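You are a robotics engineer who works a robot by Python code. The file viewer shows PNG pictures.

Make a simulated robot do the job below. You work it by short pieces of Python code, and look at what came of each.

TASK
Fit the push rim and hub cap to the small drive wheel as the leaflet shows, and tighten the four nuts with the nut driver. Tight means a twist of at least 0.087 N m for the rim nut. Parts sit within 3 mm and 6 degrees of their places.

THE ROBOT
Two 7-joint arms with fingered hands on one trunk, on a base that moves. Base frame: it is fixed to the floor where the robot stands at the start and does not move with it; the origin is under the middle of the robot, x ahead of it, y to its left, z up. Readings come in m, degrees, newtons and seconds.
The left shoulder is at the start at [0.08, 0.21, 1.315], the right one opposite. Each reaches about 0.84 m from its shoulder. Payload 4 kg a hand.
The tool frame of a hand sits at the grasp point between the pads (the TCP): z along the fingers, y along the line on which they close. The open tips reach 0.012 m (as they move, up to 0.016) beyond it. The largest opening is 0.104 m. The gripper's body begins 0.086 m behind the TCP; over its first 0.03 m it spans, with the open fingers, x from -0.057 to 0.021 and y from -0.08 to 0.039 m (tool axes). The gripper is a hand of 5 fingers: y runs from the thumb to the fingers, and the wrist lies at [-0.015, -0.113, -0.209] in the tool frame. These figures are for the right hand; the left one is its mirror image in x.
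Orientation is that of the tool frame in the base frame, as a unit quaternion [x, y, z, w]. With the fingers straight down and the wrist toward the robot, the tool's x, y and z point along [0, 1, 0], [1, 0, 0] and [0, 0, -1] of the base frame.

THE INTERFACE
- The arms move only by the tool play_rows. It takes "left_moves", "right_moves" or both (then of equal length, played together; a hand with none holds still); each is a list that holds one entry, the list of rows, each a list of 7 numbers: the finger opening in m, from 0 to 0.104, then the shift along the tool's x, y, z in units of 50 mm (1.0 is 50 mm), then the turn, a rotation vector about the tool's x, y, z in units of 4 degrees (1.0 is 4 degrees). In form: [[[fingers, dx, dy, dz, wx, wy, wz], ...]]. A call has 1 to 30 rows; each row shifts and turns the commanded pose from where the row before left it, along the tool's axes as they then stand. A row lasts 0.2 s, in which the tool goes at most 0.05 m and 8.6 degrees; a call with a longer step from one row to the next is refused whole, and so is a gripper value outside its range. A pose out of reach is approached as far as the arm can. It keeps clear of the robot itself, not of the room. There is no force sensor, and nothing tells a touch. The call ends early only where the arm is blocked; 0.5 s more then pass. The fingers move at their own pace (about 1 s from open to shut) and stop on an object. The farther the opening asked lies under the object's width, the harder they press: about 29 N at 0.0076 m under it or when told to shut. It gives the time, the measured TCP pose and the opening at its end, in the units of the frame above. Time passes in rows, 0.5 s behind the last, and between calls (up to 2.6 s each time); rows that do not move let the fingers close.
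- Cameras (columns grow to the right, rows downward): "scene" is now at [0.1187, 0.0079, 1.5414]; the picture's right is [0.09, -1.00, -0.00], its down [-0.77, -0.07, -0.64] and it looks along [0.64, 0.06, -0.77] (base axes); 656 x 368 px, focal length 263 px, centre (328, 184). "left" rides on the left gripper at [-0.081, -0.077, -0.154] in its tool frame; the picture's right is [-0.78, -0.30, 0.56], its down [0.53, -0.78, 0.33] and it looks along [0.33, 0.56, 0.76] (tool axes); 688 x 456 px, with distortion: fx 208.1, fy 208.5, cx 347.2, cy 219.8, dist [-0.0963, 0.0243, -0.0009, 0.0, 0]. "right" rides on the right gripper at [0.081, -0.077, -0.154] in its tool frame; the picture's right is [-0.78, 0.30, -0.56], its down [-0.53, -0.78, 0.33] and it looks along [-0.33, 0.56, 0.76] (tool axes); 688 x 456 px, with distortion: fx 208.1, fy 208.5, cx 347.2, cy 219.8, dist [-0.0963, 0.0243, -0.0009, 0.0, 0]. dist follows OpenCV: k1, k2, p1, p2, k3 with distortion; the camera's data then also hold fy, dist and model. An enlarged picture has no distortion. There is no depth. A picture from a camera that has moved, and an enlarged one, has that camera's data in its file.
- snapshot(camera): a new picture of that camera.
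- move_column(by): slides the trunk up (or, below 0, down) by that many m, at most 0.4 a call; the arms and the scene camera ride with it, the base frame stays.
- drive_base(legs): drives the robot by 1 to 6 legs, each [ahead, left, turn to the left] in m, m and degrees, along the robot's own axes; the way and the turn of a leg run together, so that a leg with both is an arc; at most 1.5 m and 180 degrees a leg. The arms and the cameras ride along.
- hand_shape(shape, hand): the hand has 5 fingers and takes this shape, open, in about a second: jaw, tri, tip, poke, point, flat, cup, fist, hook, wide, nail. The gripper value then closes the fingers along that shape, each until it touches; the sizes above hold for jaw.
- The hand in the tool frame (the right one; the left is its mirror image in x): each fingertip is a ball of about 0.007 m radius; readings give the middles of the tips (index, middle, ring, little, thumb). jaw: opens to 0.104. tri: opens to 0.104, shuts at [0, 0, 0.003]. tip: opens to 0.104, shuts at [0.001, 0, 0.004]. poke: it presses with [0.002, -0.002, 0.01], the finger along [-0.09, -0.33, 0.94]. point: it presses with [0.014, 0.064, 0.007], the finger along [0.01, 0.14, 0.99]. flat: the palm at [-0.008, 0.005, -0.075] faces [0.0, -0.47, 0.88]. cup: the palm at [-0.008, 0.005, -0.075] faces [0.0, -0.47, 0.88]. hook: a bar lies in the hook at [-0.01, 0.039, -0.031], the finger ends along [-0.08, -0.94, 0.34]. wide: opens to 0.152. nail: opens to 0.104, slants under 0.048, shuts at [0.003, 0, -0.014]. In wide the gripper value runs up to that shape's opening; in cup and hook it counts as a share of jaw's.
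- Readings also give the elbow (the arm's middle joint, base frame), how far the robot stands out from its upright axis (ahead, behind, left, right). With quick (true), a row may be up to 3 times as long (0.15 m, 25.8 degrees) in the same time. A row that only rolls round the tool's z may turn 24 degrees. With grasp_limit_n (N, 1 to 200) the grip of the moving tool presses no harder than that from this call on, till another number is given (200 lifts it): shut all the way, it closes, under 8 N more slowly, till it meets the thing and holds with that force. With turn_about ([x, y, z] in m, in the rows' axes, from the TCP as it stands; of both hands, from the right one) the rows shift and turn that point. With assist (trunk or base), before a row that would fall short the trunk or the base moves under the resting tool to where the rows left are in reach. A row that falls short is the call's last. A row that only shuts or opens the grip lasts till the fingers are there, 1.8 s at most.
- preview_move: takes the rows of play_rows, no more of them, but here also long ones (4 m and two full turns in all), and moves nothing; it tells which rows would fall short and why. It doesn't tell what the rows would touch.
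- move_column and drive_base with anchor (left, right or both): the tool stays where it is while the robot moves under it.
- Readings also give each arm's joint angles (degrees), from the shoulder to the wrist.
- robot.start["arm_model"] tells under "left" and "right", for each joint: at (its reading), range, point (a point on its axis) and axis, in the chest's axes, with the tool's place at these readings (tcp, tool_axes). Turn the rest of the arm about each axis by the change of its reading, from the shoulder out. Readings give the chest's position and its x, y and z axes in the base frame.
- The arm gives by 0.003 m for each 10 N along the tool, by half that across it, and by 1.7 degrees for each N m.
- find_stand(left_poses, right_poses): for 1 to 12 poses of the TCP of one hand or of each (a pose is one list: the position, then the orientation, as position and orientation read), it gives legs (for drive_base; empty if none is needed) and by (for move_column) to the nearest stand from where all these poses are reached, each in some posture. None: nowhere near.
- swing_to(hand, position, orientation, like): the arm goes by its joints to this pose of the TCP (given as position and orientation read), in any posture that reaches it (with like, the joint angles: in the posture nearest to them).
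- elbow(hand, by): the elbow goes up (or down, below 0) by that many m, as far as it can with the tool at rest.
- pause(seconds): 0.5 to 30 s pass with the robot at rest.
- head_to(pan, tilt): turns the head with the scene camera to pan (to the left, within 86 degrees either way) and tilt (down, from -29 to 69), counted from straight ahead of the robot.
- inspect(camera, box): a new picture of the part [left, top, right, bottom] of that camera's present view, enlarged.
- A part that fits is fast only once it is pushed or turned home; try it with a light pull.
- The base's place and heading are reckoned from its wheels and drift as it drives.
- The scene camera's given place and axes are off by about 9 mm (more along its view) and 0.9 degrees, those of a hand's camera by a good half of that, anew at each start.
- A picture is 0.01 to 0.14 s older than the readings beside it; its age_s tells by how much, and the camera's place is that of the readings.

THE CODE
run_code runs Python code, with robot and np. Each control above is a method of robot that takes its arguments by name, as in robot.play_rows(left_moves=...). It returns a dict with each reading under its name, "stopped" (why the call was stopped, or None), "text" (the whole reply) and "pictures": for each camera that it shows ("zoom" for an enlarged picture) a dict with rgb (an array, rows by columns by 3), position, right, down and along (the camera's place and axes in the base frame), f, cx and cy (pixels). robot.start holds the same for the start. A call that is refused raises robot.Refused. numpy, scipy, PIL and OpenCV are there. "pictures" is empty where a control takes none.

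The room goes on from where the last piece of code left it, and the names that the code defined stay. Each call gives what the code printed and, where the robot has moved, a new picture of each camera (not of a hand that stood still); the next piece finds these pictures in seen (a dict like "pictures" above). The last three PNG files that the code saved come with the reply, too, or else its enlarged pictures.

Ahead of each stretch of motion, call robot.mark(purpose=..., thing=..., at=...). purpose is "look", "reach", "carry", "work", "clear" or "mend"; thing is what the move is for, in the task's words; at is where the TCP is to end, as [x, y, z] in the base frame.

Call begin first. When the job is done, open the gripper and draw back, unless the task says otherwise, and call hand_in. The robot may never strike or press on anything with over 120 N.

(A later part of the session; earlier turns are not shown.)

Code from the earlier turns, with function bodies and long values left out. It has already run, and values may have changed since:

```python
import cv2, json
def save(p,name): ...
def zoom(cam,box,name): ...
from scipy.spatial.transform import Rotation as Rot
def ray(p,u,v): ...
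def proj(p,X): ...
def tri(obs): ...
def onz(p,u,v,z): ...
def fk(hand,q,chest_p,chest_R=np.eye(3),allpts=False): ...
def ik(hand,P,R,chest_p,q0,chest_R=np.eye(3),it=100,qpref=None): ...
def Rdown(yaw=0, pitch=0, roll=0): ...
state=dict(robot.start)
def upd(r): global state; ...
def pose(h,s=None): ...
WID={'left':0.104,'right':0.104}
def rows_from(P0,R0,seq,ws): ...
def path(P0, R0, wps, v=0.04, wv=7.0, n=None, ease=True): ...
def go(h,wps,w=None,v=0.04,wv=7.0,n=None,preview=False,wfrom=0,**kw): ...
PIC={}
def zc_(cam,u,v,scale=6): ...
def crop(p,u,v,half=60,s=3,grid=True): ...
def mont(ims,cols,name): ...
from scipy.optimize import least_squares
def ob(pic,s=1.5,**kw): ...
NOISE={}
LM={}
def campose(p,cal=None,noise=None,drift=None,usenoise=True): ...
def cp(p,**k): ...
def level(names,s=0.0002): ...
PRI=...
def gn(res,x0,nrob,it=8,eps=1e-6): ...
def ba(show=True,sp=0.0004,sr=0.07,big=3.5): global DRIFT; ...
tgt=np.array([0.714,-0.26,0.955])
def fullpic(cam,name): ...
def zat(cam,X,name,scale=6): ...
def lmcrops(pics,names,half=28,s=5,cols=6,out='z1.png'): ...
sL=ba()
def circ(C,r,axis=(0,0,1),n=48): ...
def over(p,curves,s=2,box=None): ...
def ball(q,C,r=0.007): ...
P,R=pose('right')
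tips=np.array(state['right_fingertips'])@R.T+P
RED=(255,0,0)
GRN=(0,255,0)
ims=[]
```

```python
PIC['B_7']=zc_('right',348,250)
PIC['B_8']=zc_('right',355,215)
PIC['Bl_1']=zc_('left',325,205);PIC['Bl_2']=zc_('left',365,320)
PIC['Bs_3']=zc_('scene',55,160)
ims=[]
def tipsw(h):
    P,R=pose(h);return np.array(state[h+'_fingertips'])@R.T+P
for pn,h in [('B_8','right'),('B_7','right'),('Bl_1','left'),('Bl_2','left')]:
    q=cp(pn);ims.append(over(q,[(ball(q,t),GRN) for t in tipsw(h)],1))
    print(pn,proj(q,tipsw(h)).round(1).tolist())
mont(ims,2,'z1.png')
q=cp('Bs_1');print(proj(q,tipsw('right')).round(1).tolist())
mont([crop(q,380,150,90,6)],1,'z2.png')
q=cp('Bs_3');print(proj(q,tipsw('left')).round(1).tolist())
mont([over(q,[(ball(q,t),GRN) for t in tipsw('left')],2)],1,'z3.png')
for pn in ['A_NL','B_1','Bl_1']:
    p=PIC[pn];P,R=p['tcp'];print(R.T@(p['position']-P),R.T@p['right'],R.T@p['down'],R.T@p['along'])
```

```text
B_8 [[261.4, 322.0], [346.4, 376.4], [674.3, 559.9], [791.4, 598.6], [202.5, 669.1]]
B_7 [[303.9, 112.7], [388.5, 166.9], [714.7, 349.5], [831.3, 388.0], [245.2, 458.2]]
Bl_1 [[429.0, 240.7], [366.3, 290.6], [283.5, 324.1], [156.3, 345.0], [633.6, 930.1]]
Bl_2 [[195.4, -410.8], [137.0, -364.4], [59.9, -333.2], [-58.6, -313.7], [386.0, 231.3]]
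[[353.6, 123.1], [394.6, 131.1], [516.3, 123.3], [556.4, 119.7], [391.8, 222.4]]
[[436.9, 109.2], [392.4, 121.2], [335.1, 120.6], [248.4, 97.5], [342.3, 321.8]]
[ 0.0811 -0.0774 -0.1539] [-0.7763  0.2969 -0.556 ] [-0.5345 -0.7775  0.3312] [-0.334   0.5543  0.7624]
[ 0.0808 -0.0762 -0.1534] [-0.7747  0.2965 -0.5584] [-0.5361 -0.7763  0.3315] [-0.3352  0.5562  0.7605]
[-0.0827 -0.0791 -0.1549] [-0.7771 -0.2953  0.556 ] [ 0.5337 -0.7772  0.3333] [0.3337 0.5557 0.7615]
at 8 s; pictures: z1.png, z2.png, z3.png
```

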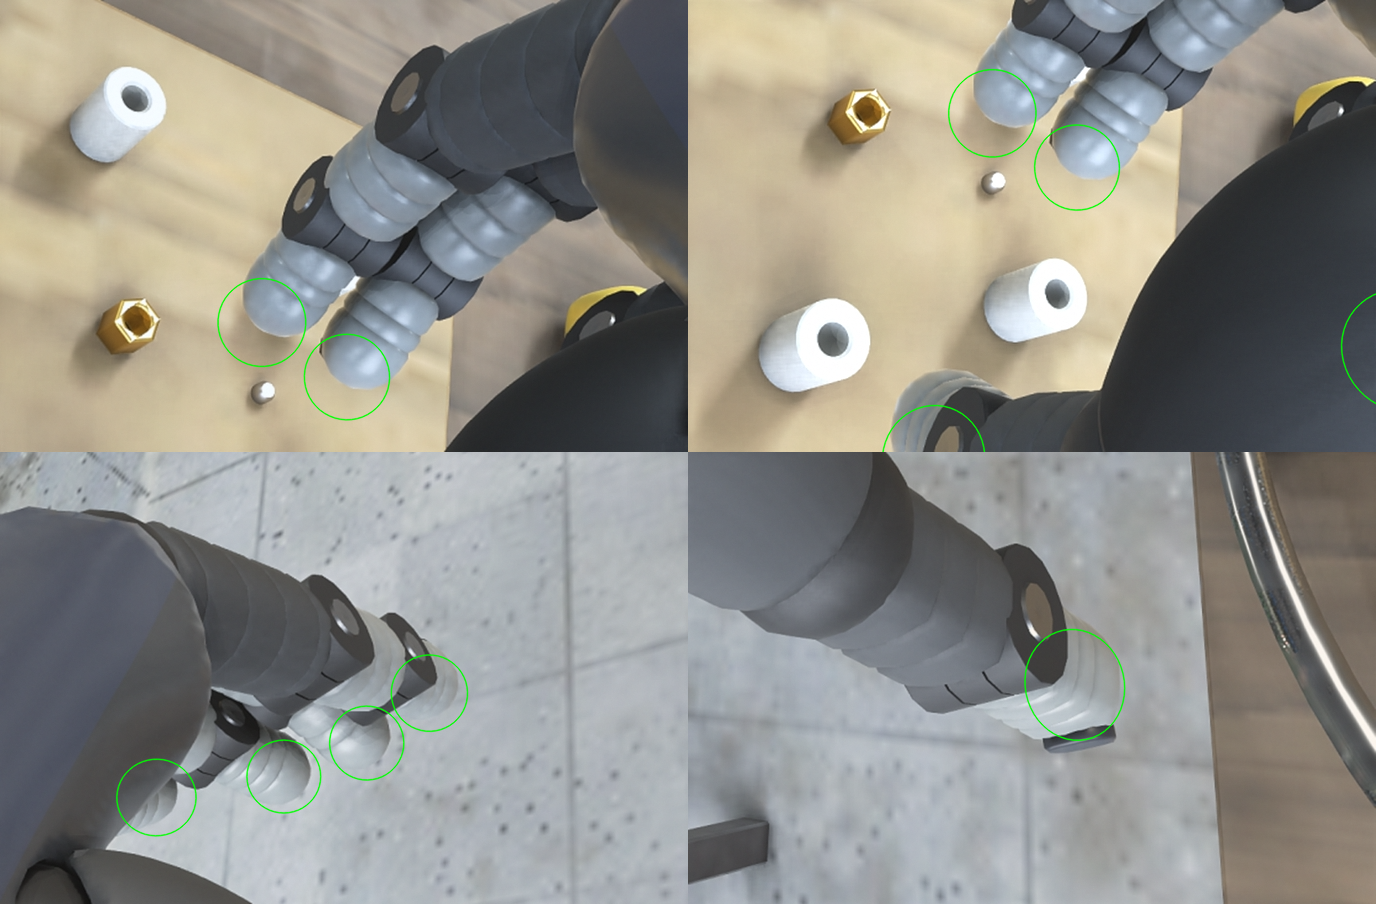

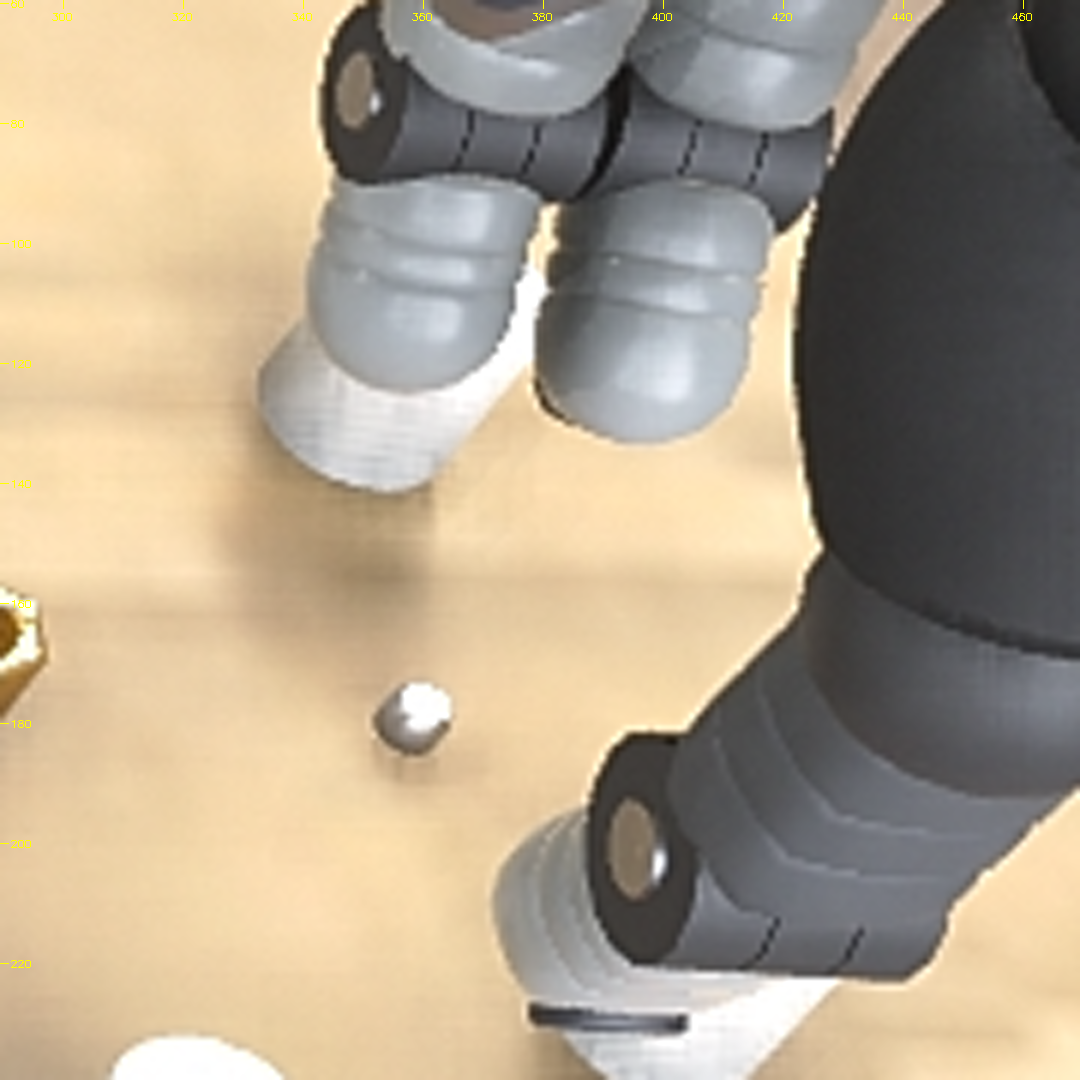

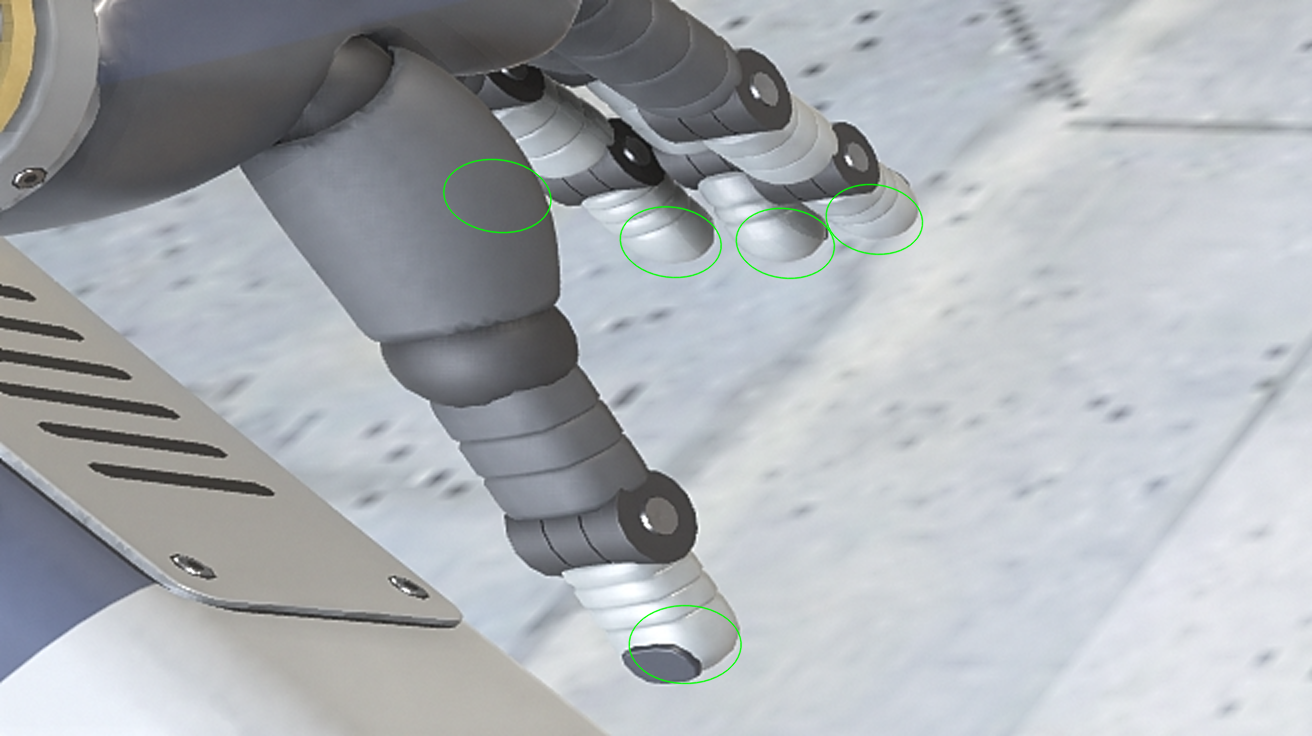

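```python
ob('B_8',s=2,tRi=(286,294),tRm=(365,347));ob('Bs_1',s=1.5,tRi=(358.3,109.3),tRm=(396.5,117.7))
ob('Bl_1',s=2,tLm=(353,281),tLr=(274,314));ob('Bs_3',s=2,tLm=(392.4-4,121.2-8),tLr=(335.1-3.5,120.6-7.5))
ob('B_8',sp1=(136,98),n4=(138,319));ob('B_7',sp3=(145,339),sp4=(370,293),n4=(181,109))
tw=tipsw('right');tl=tipsw('left')
def fixed(d,s=0.0007):
    return lambda L,cal:np.concatenate([(L[n]-v)/s for n,v in d.items()])
PRI.append(fixed({'tRi':tw[0],'tRm':tw[1]}));PRI.append(fixed({'tLm':tl[1],'tLr':tl[2]},0.0012))
sL=ba(sp=0.00003,sr=0.005)
sL=ba()
for k in NOISE:print(k,(NOISE[k][:3]*1000).round(2),np.degrees(NOISE[k][3:]).round(3))
for n in LM:print(n,LM[n],(sL[n]*1000).round(1))
print(tw[:2],tl[1:3])
```

```text
chi2 93.0 dof 186
scene [ 0.67 20.18 -5.19] [0.02  0.7   0.179] +- [1.5 1.6 0.8] [0.12 0.08 0.05]
left [-0.61  0.69  0.2 ] [-0.489 -0.161 -0.32 ] +- [1.2 0.9 1.8] [0.14 0.19 0.09]
right [0.99 6.23 9.52] [ 0.522 -0.071  0.144] +- [0.6 0.6 1.4] [0.06 0.07 0.09]
drift [-0.0014 -0.0011  0.0005]
chi2 55.7 dof 186
scene [-1.55 17.6  -5.91] [-0.16   0.786  0.243] +- [2.2 1.9 1. ] [0.15 0.13 0.08]
left [-1.6   0.28 -0.59] [-0.511 -0.022 -0.137] +- [1.3 1.1 2. ] [0.17 0.2  0.13]
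right [0.61 4.78 7.03] [ 0.216 -0.088  0.069] +- [0.8 0.8 1.7] [0.12 0.13 0.12]
drift [-0.0009 -0.0014  0.0015]
('left', 0) [-0.04  0.02 -0.03] [0.001 0.014 0.012]
('left', 3.1) [ 0.01 -0.01 -0.01] [-0.003  0.001  0.   ]
('right', 0) [ 0.02 -0.04 -0.01] [-0.007  0.011  0.001]
('right', 5.4) [0.38 0.14 0.06] [ 0.039 -0.077  0.044]
('scene', 0) [0.02 0.02 0.05] [ 0.022 -0.024 -0.012]
('scene', 3.1) [-0.01  0.01  0.01] [ 0.007 -0.     0.006]
('scene', 5.4) [-0.05 -0.01 -0.07] [-0.018  0.018  0.02 ]
('right', 8.3) [-0.41 -0.08 -0.12] [-0.016  0.065 -0.042]
('scene', 8.3) [-0.04 -0.03 -0.02] [-0.017  0.008 -0.024]
('left', 8.3) [0.02 0.03 0.05] [ 0.007 -0.004 -0.   ]
hub [0.7521 0.1062 0.9093] [1.9 0.9 2.7]
FL [0.861  0.228  0.9291] [2.1 1.1 2.2]
FR [ 0.8744 -0.0012  0.9291] [2.  0.9 2.2]
NL [0.6317 0.2135 0.9291] [1.3 1.1 2.1]
NR [ 0.6457 -0.0151  0.9291] [1.2 0.9 2.1]
boltL [0.7481 0.2272 0.8586] [4.9 1.5 7.2]
boltR [ 0.7625 -0.0142  0.8587] [4.  1.5 5.7]
bFL [ 0.842  -0.1698  0.8575] [1.6 0.9 1.9]
bFR [ 0.853  -0.3504  0.8575] [1.7 1.5 1.9]
bNL [ 0.551  -0.187   0.8575] [0.9 1.  1.9]
bNR [ 0.562  -0.3678  0.8575] [1.1 1.4 1.9]
sp1 [ 0.8175 -0.2476  0.8775] [1.5 1.1 2. ]
sp2 [ 0.8018 -0.3087  0.8775] [1.6 1.4 2.1]
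sp3 [ 0.7154 -0.2663  0.8775] [1.1 1.2 2. ]
n1 [ 0.7735 -0.2096  0.8673] [1.3 1.  2.1]
n2 [ 0.7012 -0.205   0.8673] [1.2 1.1 2.1]
n3 [ 0.6394 -0.3165  0.8673] [1.2 1.4 2.1]
n4 [ 0.7703 -0.2656  0.8673] [1.3 1.2 2.1]
sp4 [ 0.7412 -0.3168  0.8775] [1.2 1.3 2.1]
NLb [0.6325 0.2138 0.8982] [1.3 1.  2. ]
FLb [0.8615 0.2274 0.8982] [1.9 1.  2. ]
FRb [ 0.8758 -0.0014  0.8983] [1.7 0.8 2. ]
NRb [ 0.6456 -0.015   0.8982] [1.1 0.9 2. ]
hubt [0.7521 0.1067 0.9146] [2.  1.  2.9]
hFL [0.7981 0.7066 0.8818] [3.8 2.6 3. ]
hFR [0.8116 0.4768 0.8818] [3.3 1.4 2.9]
hNL [0.5687 0.692  0.8818] [2.7 2.3 3. ]
hNR [0.5821 0.4631 0.8818] [2.3 1.5 2.9]
tRi [ 0.7425 -0.2559  0.9518] [0.6 0.6 0.6]
tRm [ 0.7399 -0.2726  0.9512] [0.6 0.6 0.6]
tLm [0.7057 0.7945 1.0951] [0.9 1.  1. ]
tLr [0.6999 0.8101 1.0992] [0.9 1.  1. ]
[[ 0.7423 -0.2554  0.9514]
 [ 0.7396 -0.2729  0.9513]] [[0.706  0.7942 1.0951]
 [0.7001 0.8104 1.0995]]
at 8 s; pictures: none, as the robot has not moved
```

```python
MOUNT={'right':[], 'left':[]}
def logmount(h):
    p=seen[h] if isinstance(h,str) else h
def recmount(h,p):
    P,R=pose(h);Rc=np.array([p['right'],p['down'],p['along']],float).T
    MOUNT[h].append((R.T@(np.array(p['position'])-P),R.T@Rc))
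for pn,h in [('A_NL','right'),('B_1','right'),('Bl_1','left')]:
    p=PIC[pn];P,R=p['tcp'];MOUNT[h].append((R.T@(p['position']-P),R.T@np.array([p['right'],p['down'],p['along']]).T))
for h in ['left','right']:
    p=robot.start['pictures'][h];P,R=pose(h,robot.start);MOUNT[h].append((R.T@(p['position']-P),R.T@np.array([p['right'],p['down'],p['along']]).T))
Rg=Rdown(-10)
g=np.array([0.7162,-0.2664,0.8755])-Rg@np.array([0,0.0014,0])
r=go('right',[(g+[0,0,0.03],Rg),(g,Rg)],w=0.032,v=0.025)
PIC['C_1']=zc_('right',342,262);recmount('right',PIC['C_1'])
PIC['Cs_1']=zc_('scene',475,215)
print(state['right_fingertips'],MOUNT['right'][-1][0])
ims=[]
for pn in ['C_1','Cs_1']:
    q=cp(pn);cv=[(ball(q,t),GRN) for t in tipsw('right')[[0,1,4]]]
    for n in ['sp3']:cv+=[(circ(LM[n],0.008),RED),(circ(LM[n],0.0033),RED),(circ(LM[n]-[0,0,0.02],0.008),RED)]
    ims.append(over(q,cv,2))
mont(ims,1,'z1.png')
```

```text
right at [ 0.7134 -0.2661  0.8756] err mm [-1.4213  0.0569  0.1   ] deg [-0.34 -0.13 -0.39] w 0.0325 rows 5 t 10.5
[[0.0089, 0.0223, 0.0039], [-0.0094, 0.0227, 0.0028], [-0.0247, -0.0073, -0.0559], [-0.0368, -0.0076, -0.0621], [0.0, -0.0242, 0.0029]] [ 0.0802 -0.0775 -0.1544]
at 10 s; pictures: scene, right, z1.png
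```

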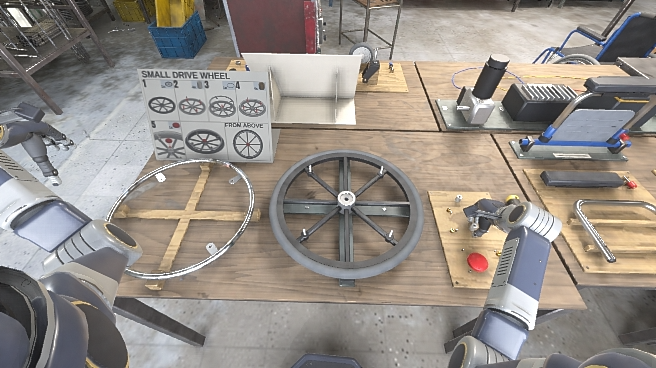

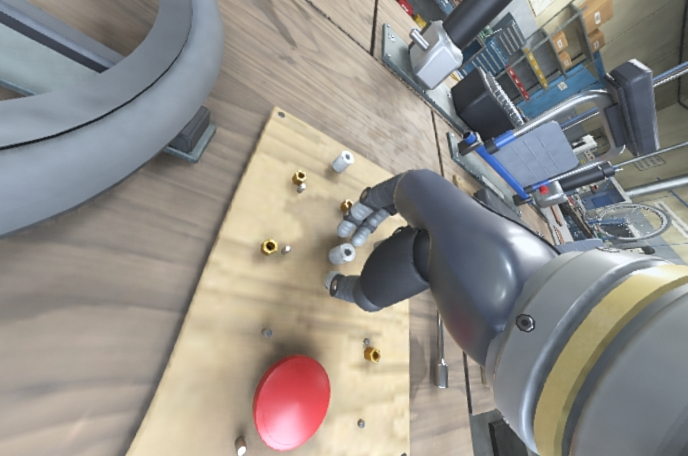

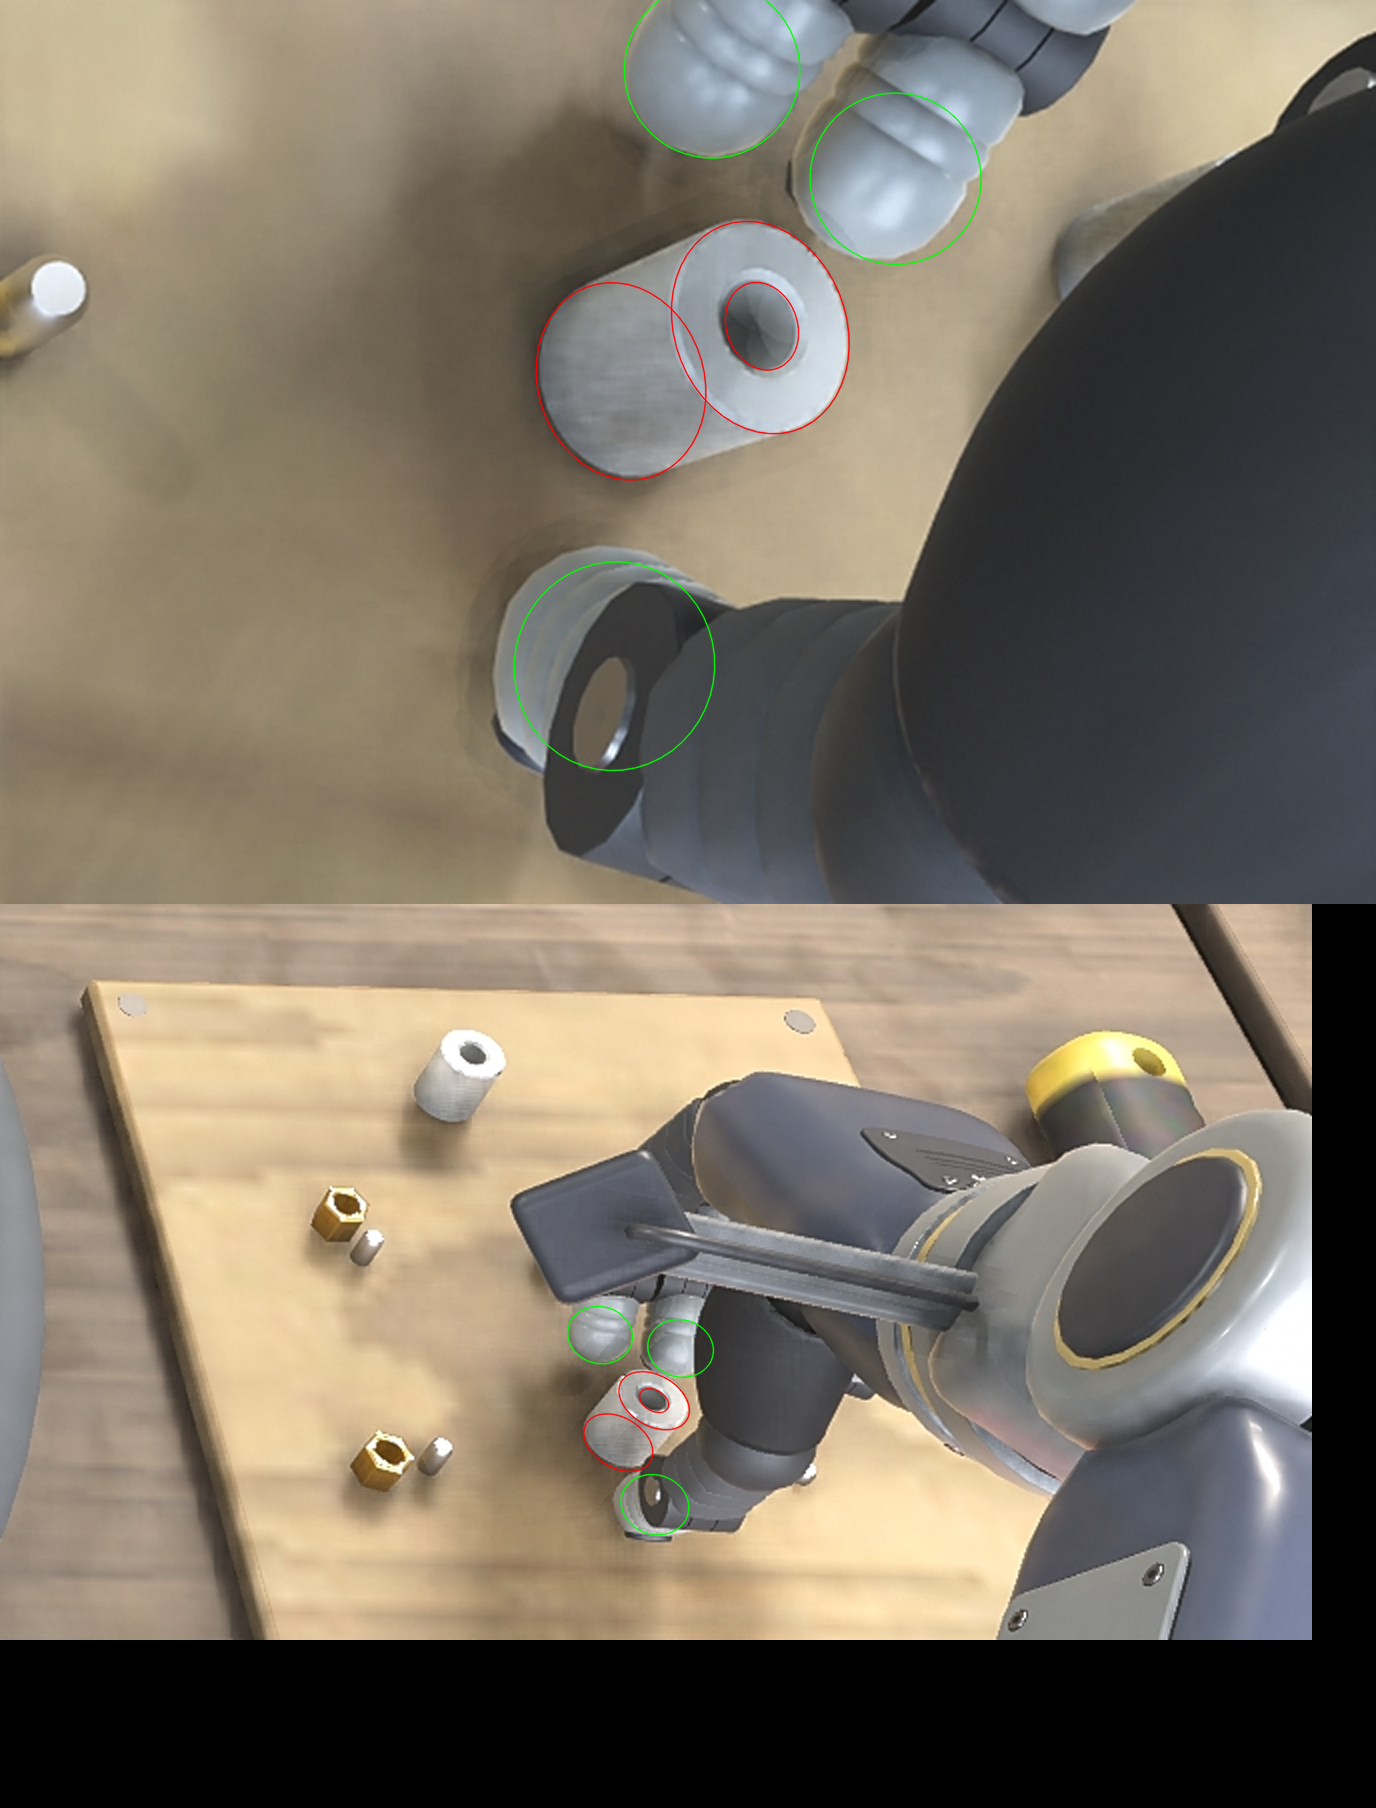

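```python
fullpic('right','C_full')
for k,n in enumerate(['bFL','n1','n2','n3']):zat('right',LM[n],'C_%d'%(k+2))
lmcrops(['C_1','C_2','C_3','C_4','C_5'],['bFL','n1','n2','n3','sp1','sp3'],half=45,s=4,cols=4)
for h in MOUNT:
    print(h,np.array([m[0] for m in MOUNT[h]]).round(4),Rot.from_matrix(np.array([m[1] for m in MOUNT[h]])).as_rotvec(degrees=True).round(2))
for n in['As_top','Bs_1','Cs_1']:print({k:v for k,v in PIC[n].items() if k in('position','right','down','along')})
print(state['chest position'],state['chest axes'])
```

```text
right [[ 0.0811 -0.0774 -0.1539]
 [ 0.0808 -0.0762 -0.1534]
 [ 0.0827 -0.0777 -0.1542]
 [ 0.0802 -0.0775 -0.1544]] [[-38.55  38.36 143.66]
 [-38.73  38.47 143.52]
 [-38.53  38.6  143.73]
 [-38.46  38.45 143.51]]
left [[-0.0827 -0.0791 -0.1549]
 [-0.0826 -0.0783 -0.154 ]] [[ -38.55  -38.53 -143.69]
 [ -38.73  -38.72 -143.56]]
{'position': array([0.3094, 0.1286, 1.5414]), 'right': array([ 0.097 , -0.9953,  0.0012]), 'down': array([-0.7666, -0.0755, -0.6377]), 'along': array([ 0.6348,  0.061 , -0.7703])}
{'position': array([0.3088, 0.1275, 1.5414]), 'right': array([ 0.0969, -0.9953,  0.0005]), 'down': array([-0.7664, -0.075 , -0.638 ]), 'along': array([ 0.635 ,  0.0614, -0.77  ])}
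{'position': array([0.3088, 0.1275, 1.5414]), 'right': array([ 0.0969, -0.9953,  0.0006]), 'down': array([-0.7664, -0.075 , -0.638 ]), 'along': array([ 0.635 ,  0.0614, -0.77  ])}
[0.1935, 0.119, 1.3138] [[1.0, 0.003, -0.0024], [-0.003, 1.0, -0.0008], [0.0024, 0.0008, 1.0]]
at 10 s; pictures: z1.png
```

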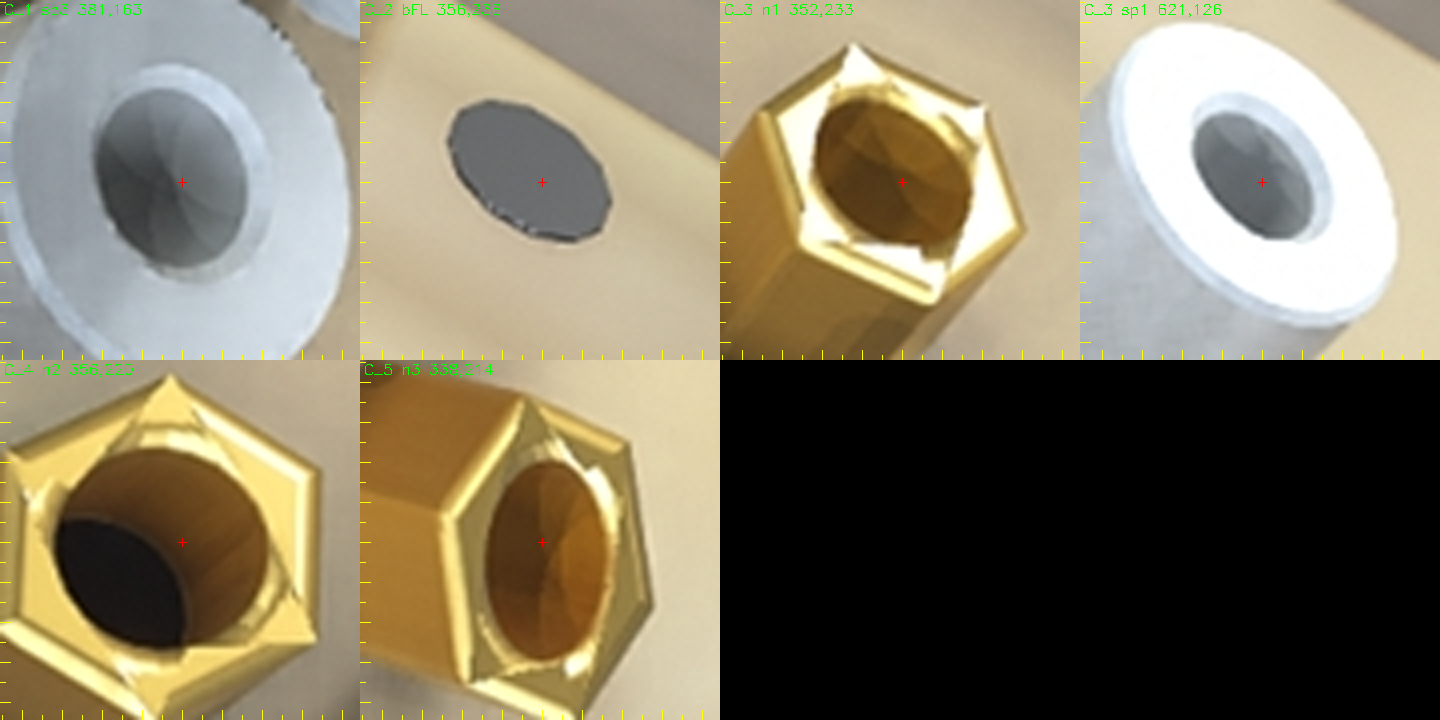

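```python
def obrel(pn,n,x,y,half=45,s=4,sig=1.5):
    uv=np.round(proj(cp(pn),LM[n]));m=(half+0.5)*s
    ob(pn,s=sig,**{n:(uv[0]+(x-m)/s,uv[1]+(y-m)/s)})
obrel('C_1','sp3',181,173);obrel('C_2','bFL',169,171);obrel('C_3','n1',175,171);obrel('C_3','sp1',183,166);obrel('C_4','n2',163,187);obrel('C_5','n3',191,199)
ob('Cs_1',bFL=(66,50.5),bFR=(399.5,58.5),sp1=(236,75),n1=(173,150),n2=(194,273),sp3=(327,247.5))
_ba=ba
def ba(show=True,big=3.0):return _ba(show,sp=0.00006,sr=0.006,big=big)
sL=ba()
for n in ['FL','FR','NL','NR','sp1','sp2','sp3','sp4','bFL','tRi','tRm']:print(n,LM[n],(sL[n]*1000).round(1))
print(tw[:2])
```

```text
chi2 113.0 dof 210
scene [ 0.47 19.06 -5.39] [-0.093  0.713  0.159] +- [1.5 1.5 0.8] [0.12 0.08 0.05]
left [-0.81  0.77 -0.04] [-0.542 -0.075 -0.274] +- [1.2 0.9 1.7] [0.14 0.18 0.09]
right [1.26 5.52 9.27] [ 0.367 -0.127  0.057] +- [0.6 0.5 1.3] [0.05 0.05 0.08]
drift [-0.0009 -0.0017  0.0012]
  big A_board2 bNR [ 0.5 -3.3]
FL [0.8623 0.2274 0.927 ] [1.7 0.9 1.7]
FR [ 0.876  -0.0023  0.9269] [1.7 0.8 1.7]
NL [0.6323 0.2125 0.9269] [1.1 0.9 1.7]
NR [ 0.6466 -0.0166  0.927 ] [1.  0.7 1.7]
sp1 [ 0.8195 -0.2488  0.8759] [1.  0.8 1.3]
sp2 [ 0.8037 -0.3102  0.8759] [1.2 1.  1.3]
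sp3 [ 0.717  -0.2677  0.8759] [0.8 0.8 1.3]
sp4 [ 0.7432 -0.3182  0.8759] [0.9 0.9 1.3]
bFL [ 0.8442 -0.1706  0.8554] [1.1 0.7 1.3]
tRi [ 0.7429 -0.2561  0.9521] [0.6 0.5 0.6]
tRm [ 0.7403 -0.2727  0.9515] [0.6 0.6 0.6]
[[ 0.7423 -0.2554  0.9514]
 [ 0.7396 -0.2729  0.9513]]
at 10 s; pictures: none, as the robot has not moved
```

```python
MNT={}
MNT['right']=(np.array([0.081,-0.077,-0.154]),Rot.from_matrix(np.array([m[1] for m in MOUNT['right']])).mean().as_matrix())
Mx=np.diag([-1.,1,1])
MNT['left']=(Mx@MNT['right'][0],Mx@MNT['right'][1]@Mx)
def tcp_from(p):
    h=p['cam'];Rc=np.array([p['right'],p['down'],p['along']],float).T;U,_,Vt=np.linalg.svd(Rc);Rc=U@Vt
    R=Rc@MNT[h][1].T;return np.array(p['position'])-R@MNT[h][0],R
_cache={}
def pose(h,s=None):
    if s is not None:return np.array(s[h+'_position'],float),Rot.from_quat(s[h+'_orientation']).as_matrix()
    k=(h,state['t'])
    if k not in _cache:
        p=robot.snapshot(camera=h)['pictures'][h];p['cam']=h;p['t']=state['t'];LAST[h]=p
        _cache[k]=tcp_from(p)
    return _cache[k]
LAST={}
def full(cam):
    if cam not in LAST or LAST[cam]['t']!=state['t']:
        p=robot.snapshot(camera=cam)['pictures'][cam];p['cam']=cam;p['t']=state['t'];LAST[cam]=p
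    return LAST[cam]
def zat(cam,X,name,scale=6):
    uv=proj(cp(full(cam)),X);PIC[name]=zc_(cam,uv[0],uv[1],scale);return PIC[name]
def grip(h,w,n=1,**kw):
    r=upd(robot.play_rows(**{h+'_moves':[[[w,0,0,0,0,0,0]]*n]},**kw));WID[h]=w
    print('width',state[h+'_width'],'t',state['t']);return r
print(pose('right'),pose('right',state),pose('left'),pose('left',state))
r=grip('right',0.0,grasp_limit_n=6)
PIC['D_1']=zc_('right',342,262);PIC['Ds_1']=zc_('scene',475,215)
print(state['right_fingertips'],pose('right'))
ims=[]
for pn in ['D_1','Ds_1']:
    q=cp(pn);cv=[]
    for n in ['sp3']:cv+=[(circ(LM[n],0.008),RED),(circ(LM[n],0.0033),RED),(circ(LM[n]-[0,0,0.02],0.008),RED)]
    ims.append(over(q,cv,3,(200,60,500,330)))
mont(ims,2,'z1.png')
```

```text
(array([ 0.7129, -0.2665,  0.8759]), array([[ 0.1781,  0.984 ,  0.0017],
       [ 0.984 , -0.1781, -0.0054],
       [-0.005 ,  0.0026, -1.    ]])) (array([ 0.7134, -0.2661,  0.8756]), array([[ 0.1803,  0.9836,  0.0023],
       [ 0.9836, -0.1803, -0.0059],
       [-0.0054,  0.0033, -1.    ]])) (array([0.6561, 0.7569, 1.1003]), array([[-0.4264,  0.9045,  0.0015],
       [ 0.9045,  0.4264, -0.0034],
       [-0.0037, -0.0001, -1.    ]])) (array([0.6573, 0.7593, 1.0994]), array([[-0.4252,  0.9051,  0.0023],
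       [ 0.9051,  0.4252, -0.0038],
       [-0.0044,  0.0005, -1.    ]]))
width 0.0084 t 11.8
[[0.0088, 0.0109, 0.0045], [-0.0091, 0.01, 0.0032], [-0.0246, -0.0069, -0.0573], [-0.0366, -0.0085, -0.063], [-0.0001, -0.013, 0.0029]] (array([ 0.713 , -0.2666,  0.8759]), array([[ 0.1783,  0.984 ,  0.0015],
       [ 0.984 , -0.1783, -0.0052],
       [-0.0049,  0.0024, -1.    ]]))
at 12 s; pictures: scene, right, z1.png
```

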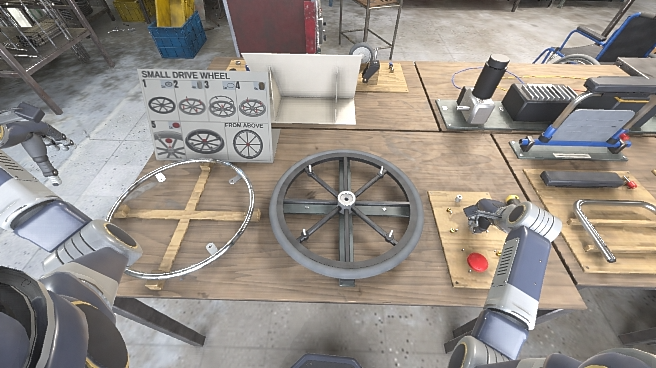

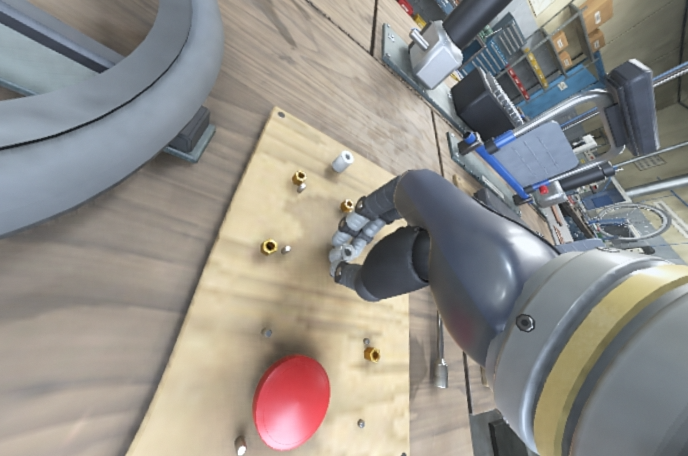

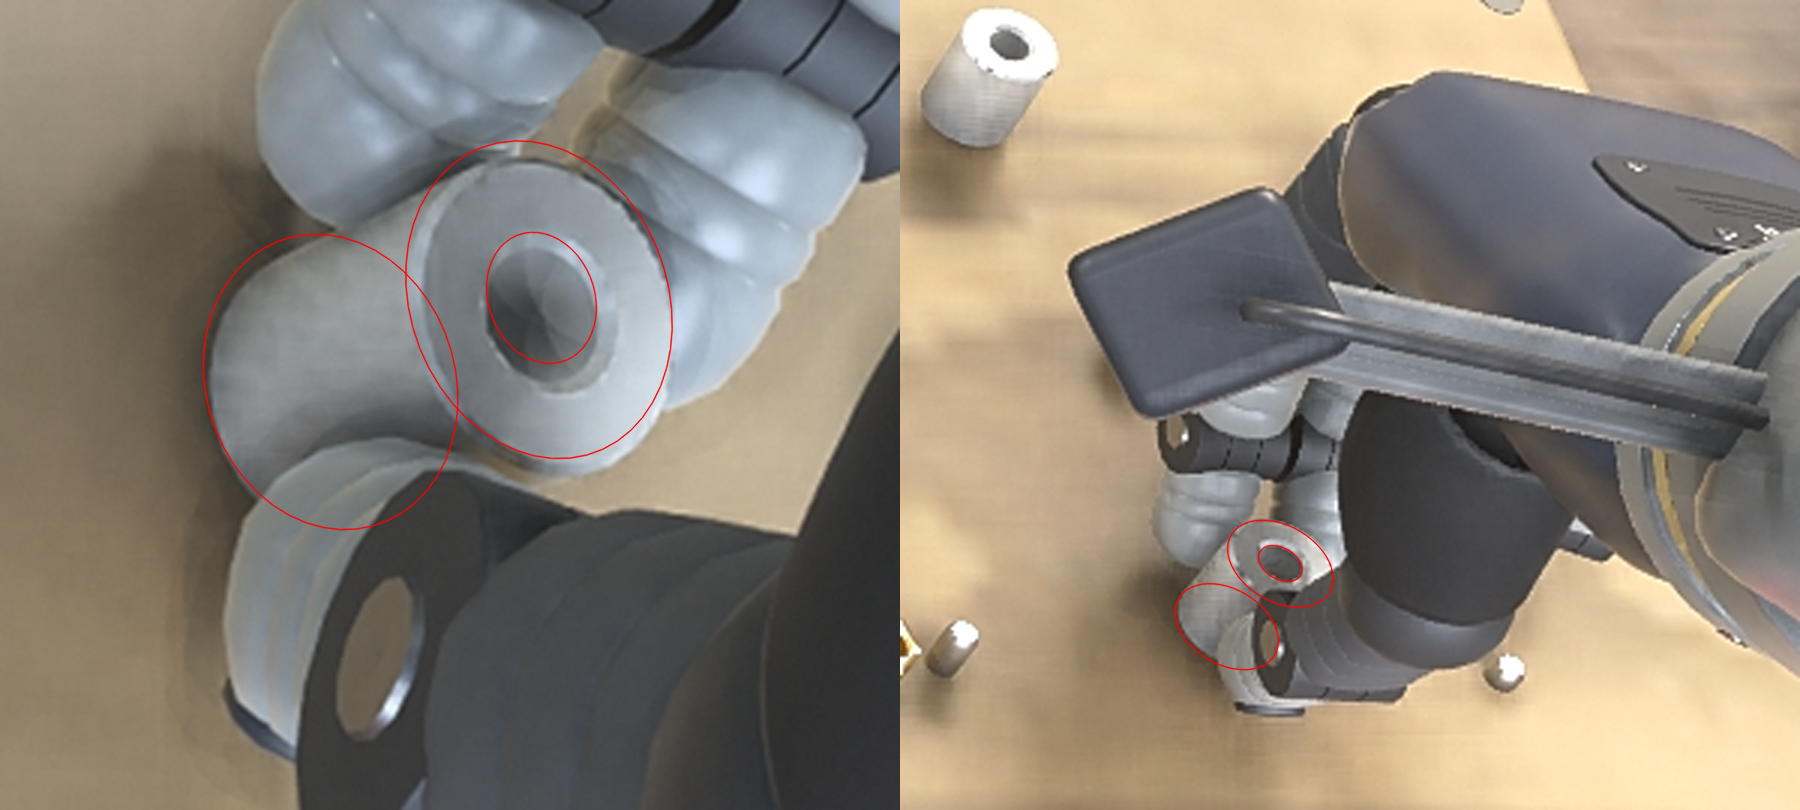

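```python
from scipy.ndimage import map_coordinates, gaussian_filter
def edgefit(qs,model,p0,sig,search=(8,5,3,2.5,2),blur=0.8,verbose=True,gmin=2.5):
    # model(p,q)-> list of (Nx3 pts, closed?, mask) ; fits p to strongest edges along normals
    p=np.array(p0,float);sig=np.array(sig,float);p0=p.copy()
    ims=[gaussian_filter(q['rgb'].astype(float),(blur,blur,0)) for q in qs]
    for S in search:
        tg=[]
        for q,im in zip(qs,ims):
            for pts,closed,mask in model(p,q):
                uv=proj(q,pts)
                tn=(np.roll(uv,-1,0)-np.roll(uv,1,0)) if closed else np.gradient(uv,axis=0)
                nr=np.c_[tn[:,1],-tn[:,0]];nr/=np.linalg.norm(nr,axis=1)[:,None]+1e-12
                ts=np.arange(-S-1,S+1.01,0.25)
                sm=uv[:,None,:]+ts[None,:,None]*nr[:,None,:]
                val=np.stack([map_coordinates(im[:,:,c],[sm[...,1],sm[...,0]],order=1,mode='nearest') for c in range(3)],-1)
                g=np.linalg.norm(val[:,8:]-val[:,:-8],axis=2)/2/np.sqrt(3);tt=ts[4:-4]
                k=(g*np.exp(-0.5*(tt/(S*1.0))**2)).argmax(1);gb=g[np.arange(len(k)),k]
                ok=mask&(gb>gmin)&(k>0)&(k<len(tt)-1)&(uv[:,0]>2)&(uv[:,1]>2)&(uv[:,0]<im.shape[1]-3)&(uv[:,1]<im.shape[0]-3)
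                tg.append((uv+tt[k][:,None]*nr,nr,ok*np.sqrt(np.clip(gb/10,0,1))))
        def res(x):
            r=[];i=0
            for q in qs:
                for pts,closed,mask in model(p0+x*sig,q):
                    t,nr,w=tg[i];i+=1;r.append(((proj(q,pts)-t)*nr).sum(1)*w)
            return np.r_[np.concatenate(r),x]
        s=least_squares(res,(p-p0)/sig,loss='cauchy',f_scale=max(0.7,S/3),diff_step=None);p=p0+s.x*sig
    w=np.concatenate([t[2] for t in tg]);r=s.fun[:len(w)][w>0]
    if verbose:print('edgefit n',len(r),'mad px',np.median(np.abs(r)).round(2))
    return p
def frame(a):
    a=np.array(a,float);a/=np.linalg.norm(a);u=np.array([1.,0,0])-a*a[0];u/=np.linalg.norm(u);return a,u,np.cross(a,u)
def arc(C,r,a,th):
    a,u,v=frame(a);return np.array(C)+r*(np.outer(np.cos(th),u)+np.outer(np.sin(th),v))
def viewang(q,C,a):
    a,u,v=frame(a);d=q['position']-C;return np.arctan2(d@v,d@u)
def spacer_model(p,q,held=True):
    T=np.array(p[:3]);a=np.array([p[3],p[4],1.]);a/=np.linalg.norm(a);B=T-0.02*a
    f=viewang(q,T,a);D=np.radians
    out=[]
    def A(C,r,a0,a1,n):out.append((arc(C,r,a,f+np.linspace(D(a0),D(a1),n)),False,np.ones(n,bool)))
    def Ln(ang,t0,t1,n):
        e=arc(B,0.008,a,np.array([f+D(ang)]))[0];out.append((e+np.outer(np.linspace(t0,t1,n),a),False,np.ones(n,bool)))
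    A(T,0.0039,-180,180,40)
    if held:
        A(T-0.0003*a,0.00785,85,135,14);A(T-0.0003*a,0.00785,-150,-85,16);A(B+0.0003*a,0.00785,-85,15,26);Ln(-86,0.001,0.018,16)
    else:
        A(T-0.0003*a,0.00785,90,270,40);A(B+0.0003*a,0.00785,-85,85,40);Ln(-86,0.001,0.019,12);Ln(86,0.001,0.019,12)
    return out
def draw(q,curves,X,half=110,s=3,col=RED,extra=[]):
    uv=np.round(proj(q,X)).astype(int);H,W=q['rgb'].shape[:2]
    x0=int(np.clip(uv[0]-half,0,W-2*half));y0=int(np.clip(uv[1]-half,0,H-2*half))
    im=cv2.resize(q['rgb'][y0:y0+2*half,x0:x0+2*half],None,fx=s,fy=s,interpolation=cv2.INTER_CUBIC).copy()
    for cs,cl in [(curves,col),(extra,GRN)]:
        for c in cs:
            pts=c[0] if isinstance(c,tuple) else c
            for w in (proj(q,np.atleast_2d(pts))-[x0,y0]+0.5)*s-0.5:cv2.circle(im,tuple(np.round(w*16).astype(int).tolist()),16,cl,-1,cv2.LINE_AA,4)
    return im
qC=cp('C_1');qD=cp('D_1')
pc=edgefit([qC],lambda p,q:spacer_model(p,q,False),np.r_[LM['sp3'],0,0],[0.003,0.003,1e-5,0.05,0.05])
pd_=edgefit([qD],spacer_model,np.r_[LM['sp3']+[-0.0008,-0.0005,0],0,0],[0.003,0.003,1e-5,0.05,0.05])
print(pc,pd_)
mont([draw(qC,spacer_model(pc,qC,False),LM['sp3']-[0,0,0.01]),draw(qD,spacer_model(pd_,qD),LM['sp3']-[0,0,0.01])],2,'z1.png')
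```

```text
edgefit n 141 mad px 0.24
edgefit n 106 mad px 0.24
[ 0.7168 -0.2681  0.8759  0.0049 -0.0227] [ 0.7164 -0.2686  0.8759  0.0094 -0.0347]
at 12 s; pictures: z1.png
```

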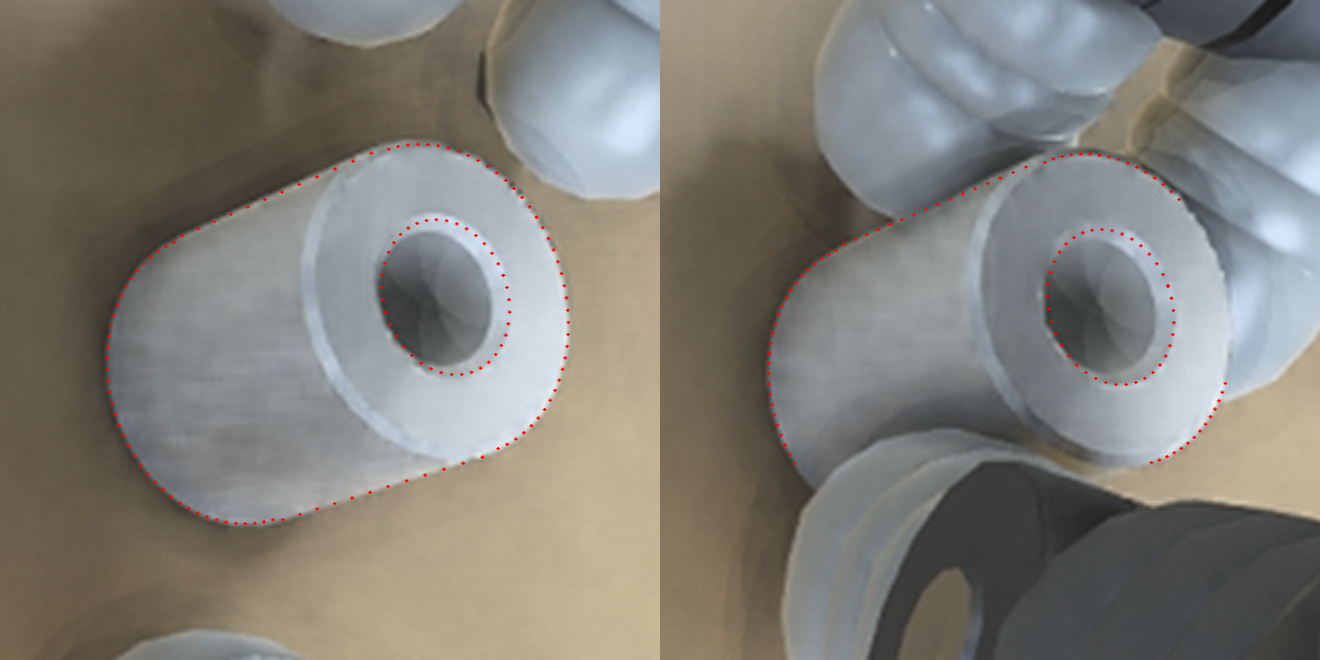

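```python
SPD=[0.00785,0.0039,0.02]
def spacer_model(p,q,held=True,dim=None):
    ro,rc,H=dim if dim is not None else SPD
    T=np.array(p[:3]);a=np.array([p[3],p[4],1.]);a/=np.linalg.norm(a);B=T-H*a
    f=viewang(q,T,a);D=np.radians
    out=[]
    def A(C,r,a0,a1,n):out.append((arc(C,r,a,f+np.linspace(D(a0),D(a1),n)),False,np.ones(n,bool)))
    def Ln(ang,t0,t1,n):
        e=arc(B,ro,a,np.array([f+D(ang)]))[0];out.append((e+np.outer(np.linspace(t0,t1,n),a),False,np.ones(n,bool)))
    A(T,rc,-70,70,18)
    if held:
        A(T-0.0004*a,ro,85,135,14);A(T-0.0004*a,ro,-150,-85,16);A(B+0.0004*a,ro,-85,15,26);Ln(-86,0.001,0.018,16)
    else:
        A(T-0.0004*a,ro,90,270,40);A(B+0.0004*a,ro,-85,85,40);Ln(-86,0.001,0.019,12);Ln(86,0.001,0.019,12)
    return out
pp=edgefit([qC],lambda p,q:spacer_model(np.r_[p[:2],LM['sp3'][2],0,0],q,False,p[2:]),np.r_[LM['sp3'][:2],0.008,0.004,0.02],[0.003,0.003,0.001,0.001,0.002])
print(pp);SPD=list(pp[2:])
pd_=edgefit([qD],spacer_model,np.r_[LM['sp3']+[-0.0008,-0.0005,0],0,0],[0.003,0.003,1e-5,0.05,0.05]);print(pd_)
def inhand(p,h='right',H=0.02):
    P,R=pose(h);a=np.array([p[3],p[4],1.]);a/=np.linalg.norm(a)
    return dict(top=R.T@(p[:3]-P),bot=R.T@(p[:3]-H*a-P),ax=R.T@a)
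IH=inhand(pd_);print(IH)
def upright(R,ax):
    a=R@ax;c=np.cross(a,[0,0,1.]);return Rot.from_rotvec(c).as_matrix()@R
P,R=pose('right')
Rt=upright(Rdown(10),IH['ax'])
Pt=LM['NR']+[0,0,0.016]-Rt@IH['bot']
robot.mark(purpose='carry',thing='spacer',at=(LM['NR']+[0,0,0.0]).tolist())
mid=np.r_[(P[:2]+Pt[:2])/2,0.985]
r=go('right',[(P+[0,0,0.035],R),(mid,Rdown(0)),(Pt,Rt)],v=0.035)
PIC['E_1']=zc_('right',325,265)
zat('right',LM['hub'],'E_2');zat('right',LM['FR'],'E_3');zat('right',LM['bFL'],'E_4');zat('right',LM['n2'],'E_5')
q=cp('E_1');P,R=pose('right');a=R@IH['ax']
pe=edgefit([q],spacer_model,np.r_[P+R@IH['top'],a[:2]],[0.003,0.003,1e-5,0.05,0.05]);print(inhand(pe))
mont([draw(q,spacer_model(pe,q),LM['NR']+[0,0,0.01],half=200,s=2,extra=[circ(LM['NR'],0.0022),circ(LM['NRb'],0.003),circ(LM['NRb'],0.011)])],1,'z1.png')
```

```text
edgefit n 122 mad px 0.23
[ 0.7167 -0.2678  0.008   0.0037  0.0197]
edgefit n 88 mad px 0.25
[ 0.7163 -0.2682  0.8759  0.0147 -0.0137]
{'top': array([-0.001 ,  0.0036, -0.    ]), 'bot': array([-0.0007,  0.0032,  0.02  ]), 'ax': array([-0.0157,  0.0193, -0.9997])}
right at [ 0.6451 -0.0186  0.962 ] err mm [ 2.2583 -2.3389 -0.909 ] deg [ 0.05 -0.31 -0.09] w 0.0066 rows 11 t 14.5
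edgefit n 89 mad px 0.21
{'top': array([-0.0004,  0.0035, -0.    ]), 'bot': array([-0.0002,  0.0034,  0.02  ]), 'ax': array([-0.0089,  0.0046, -0.9999])}
at 14 s; pictures: scene, right, z1.png
```

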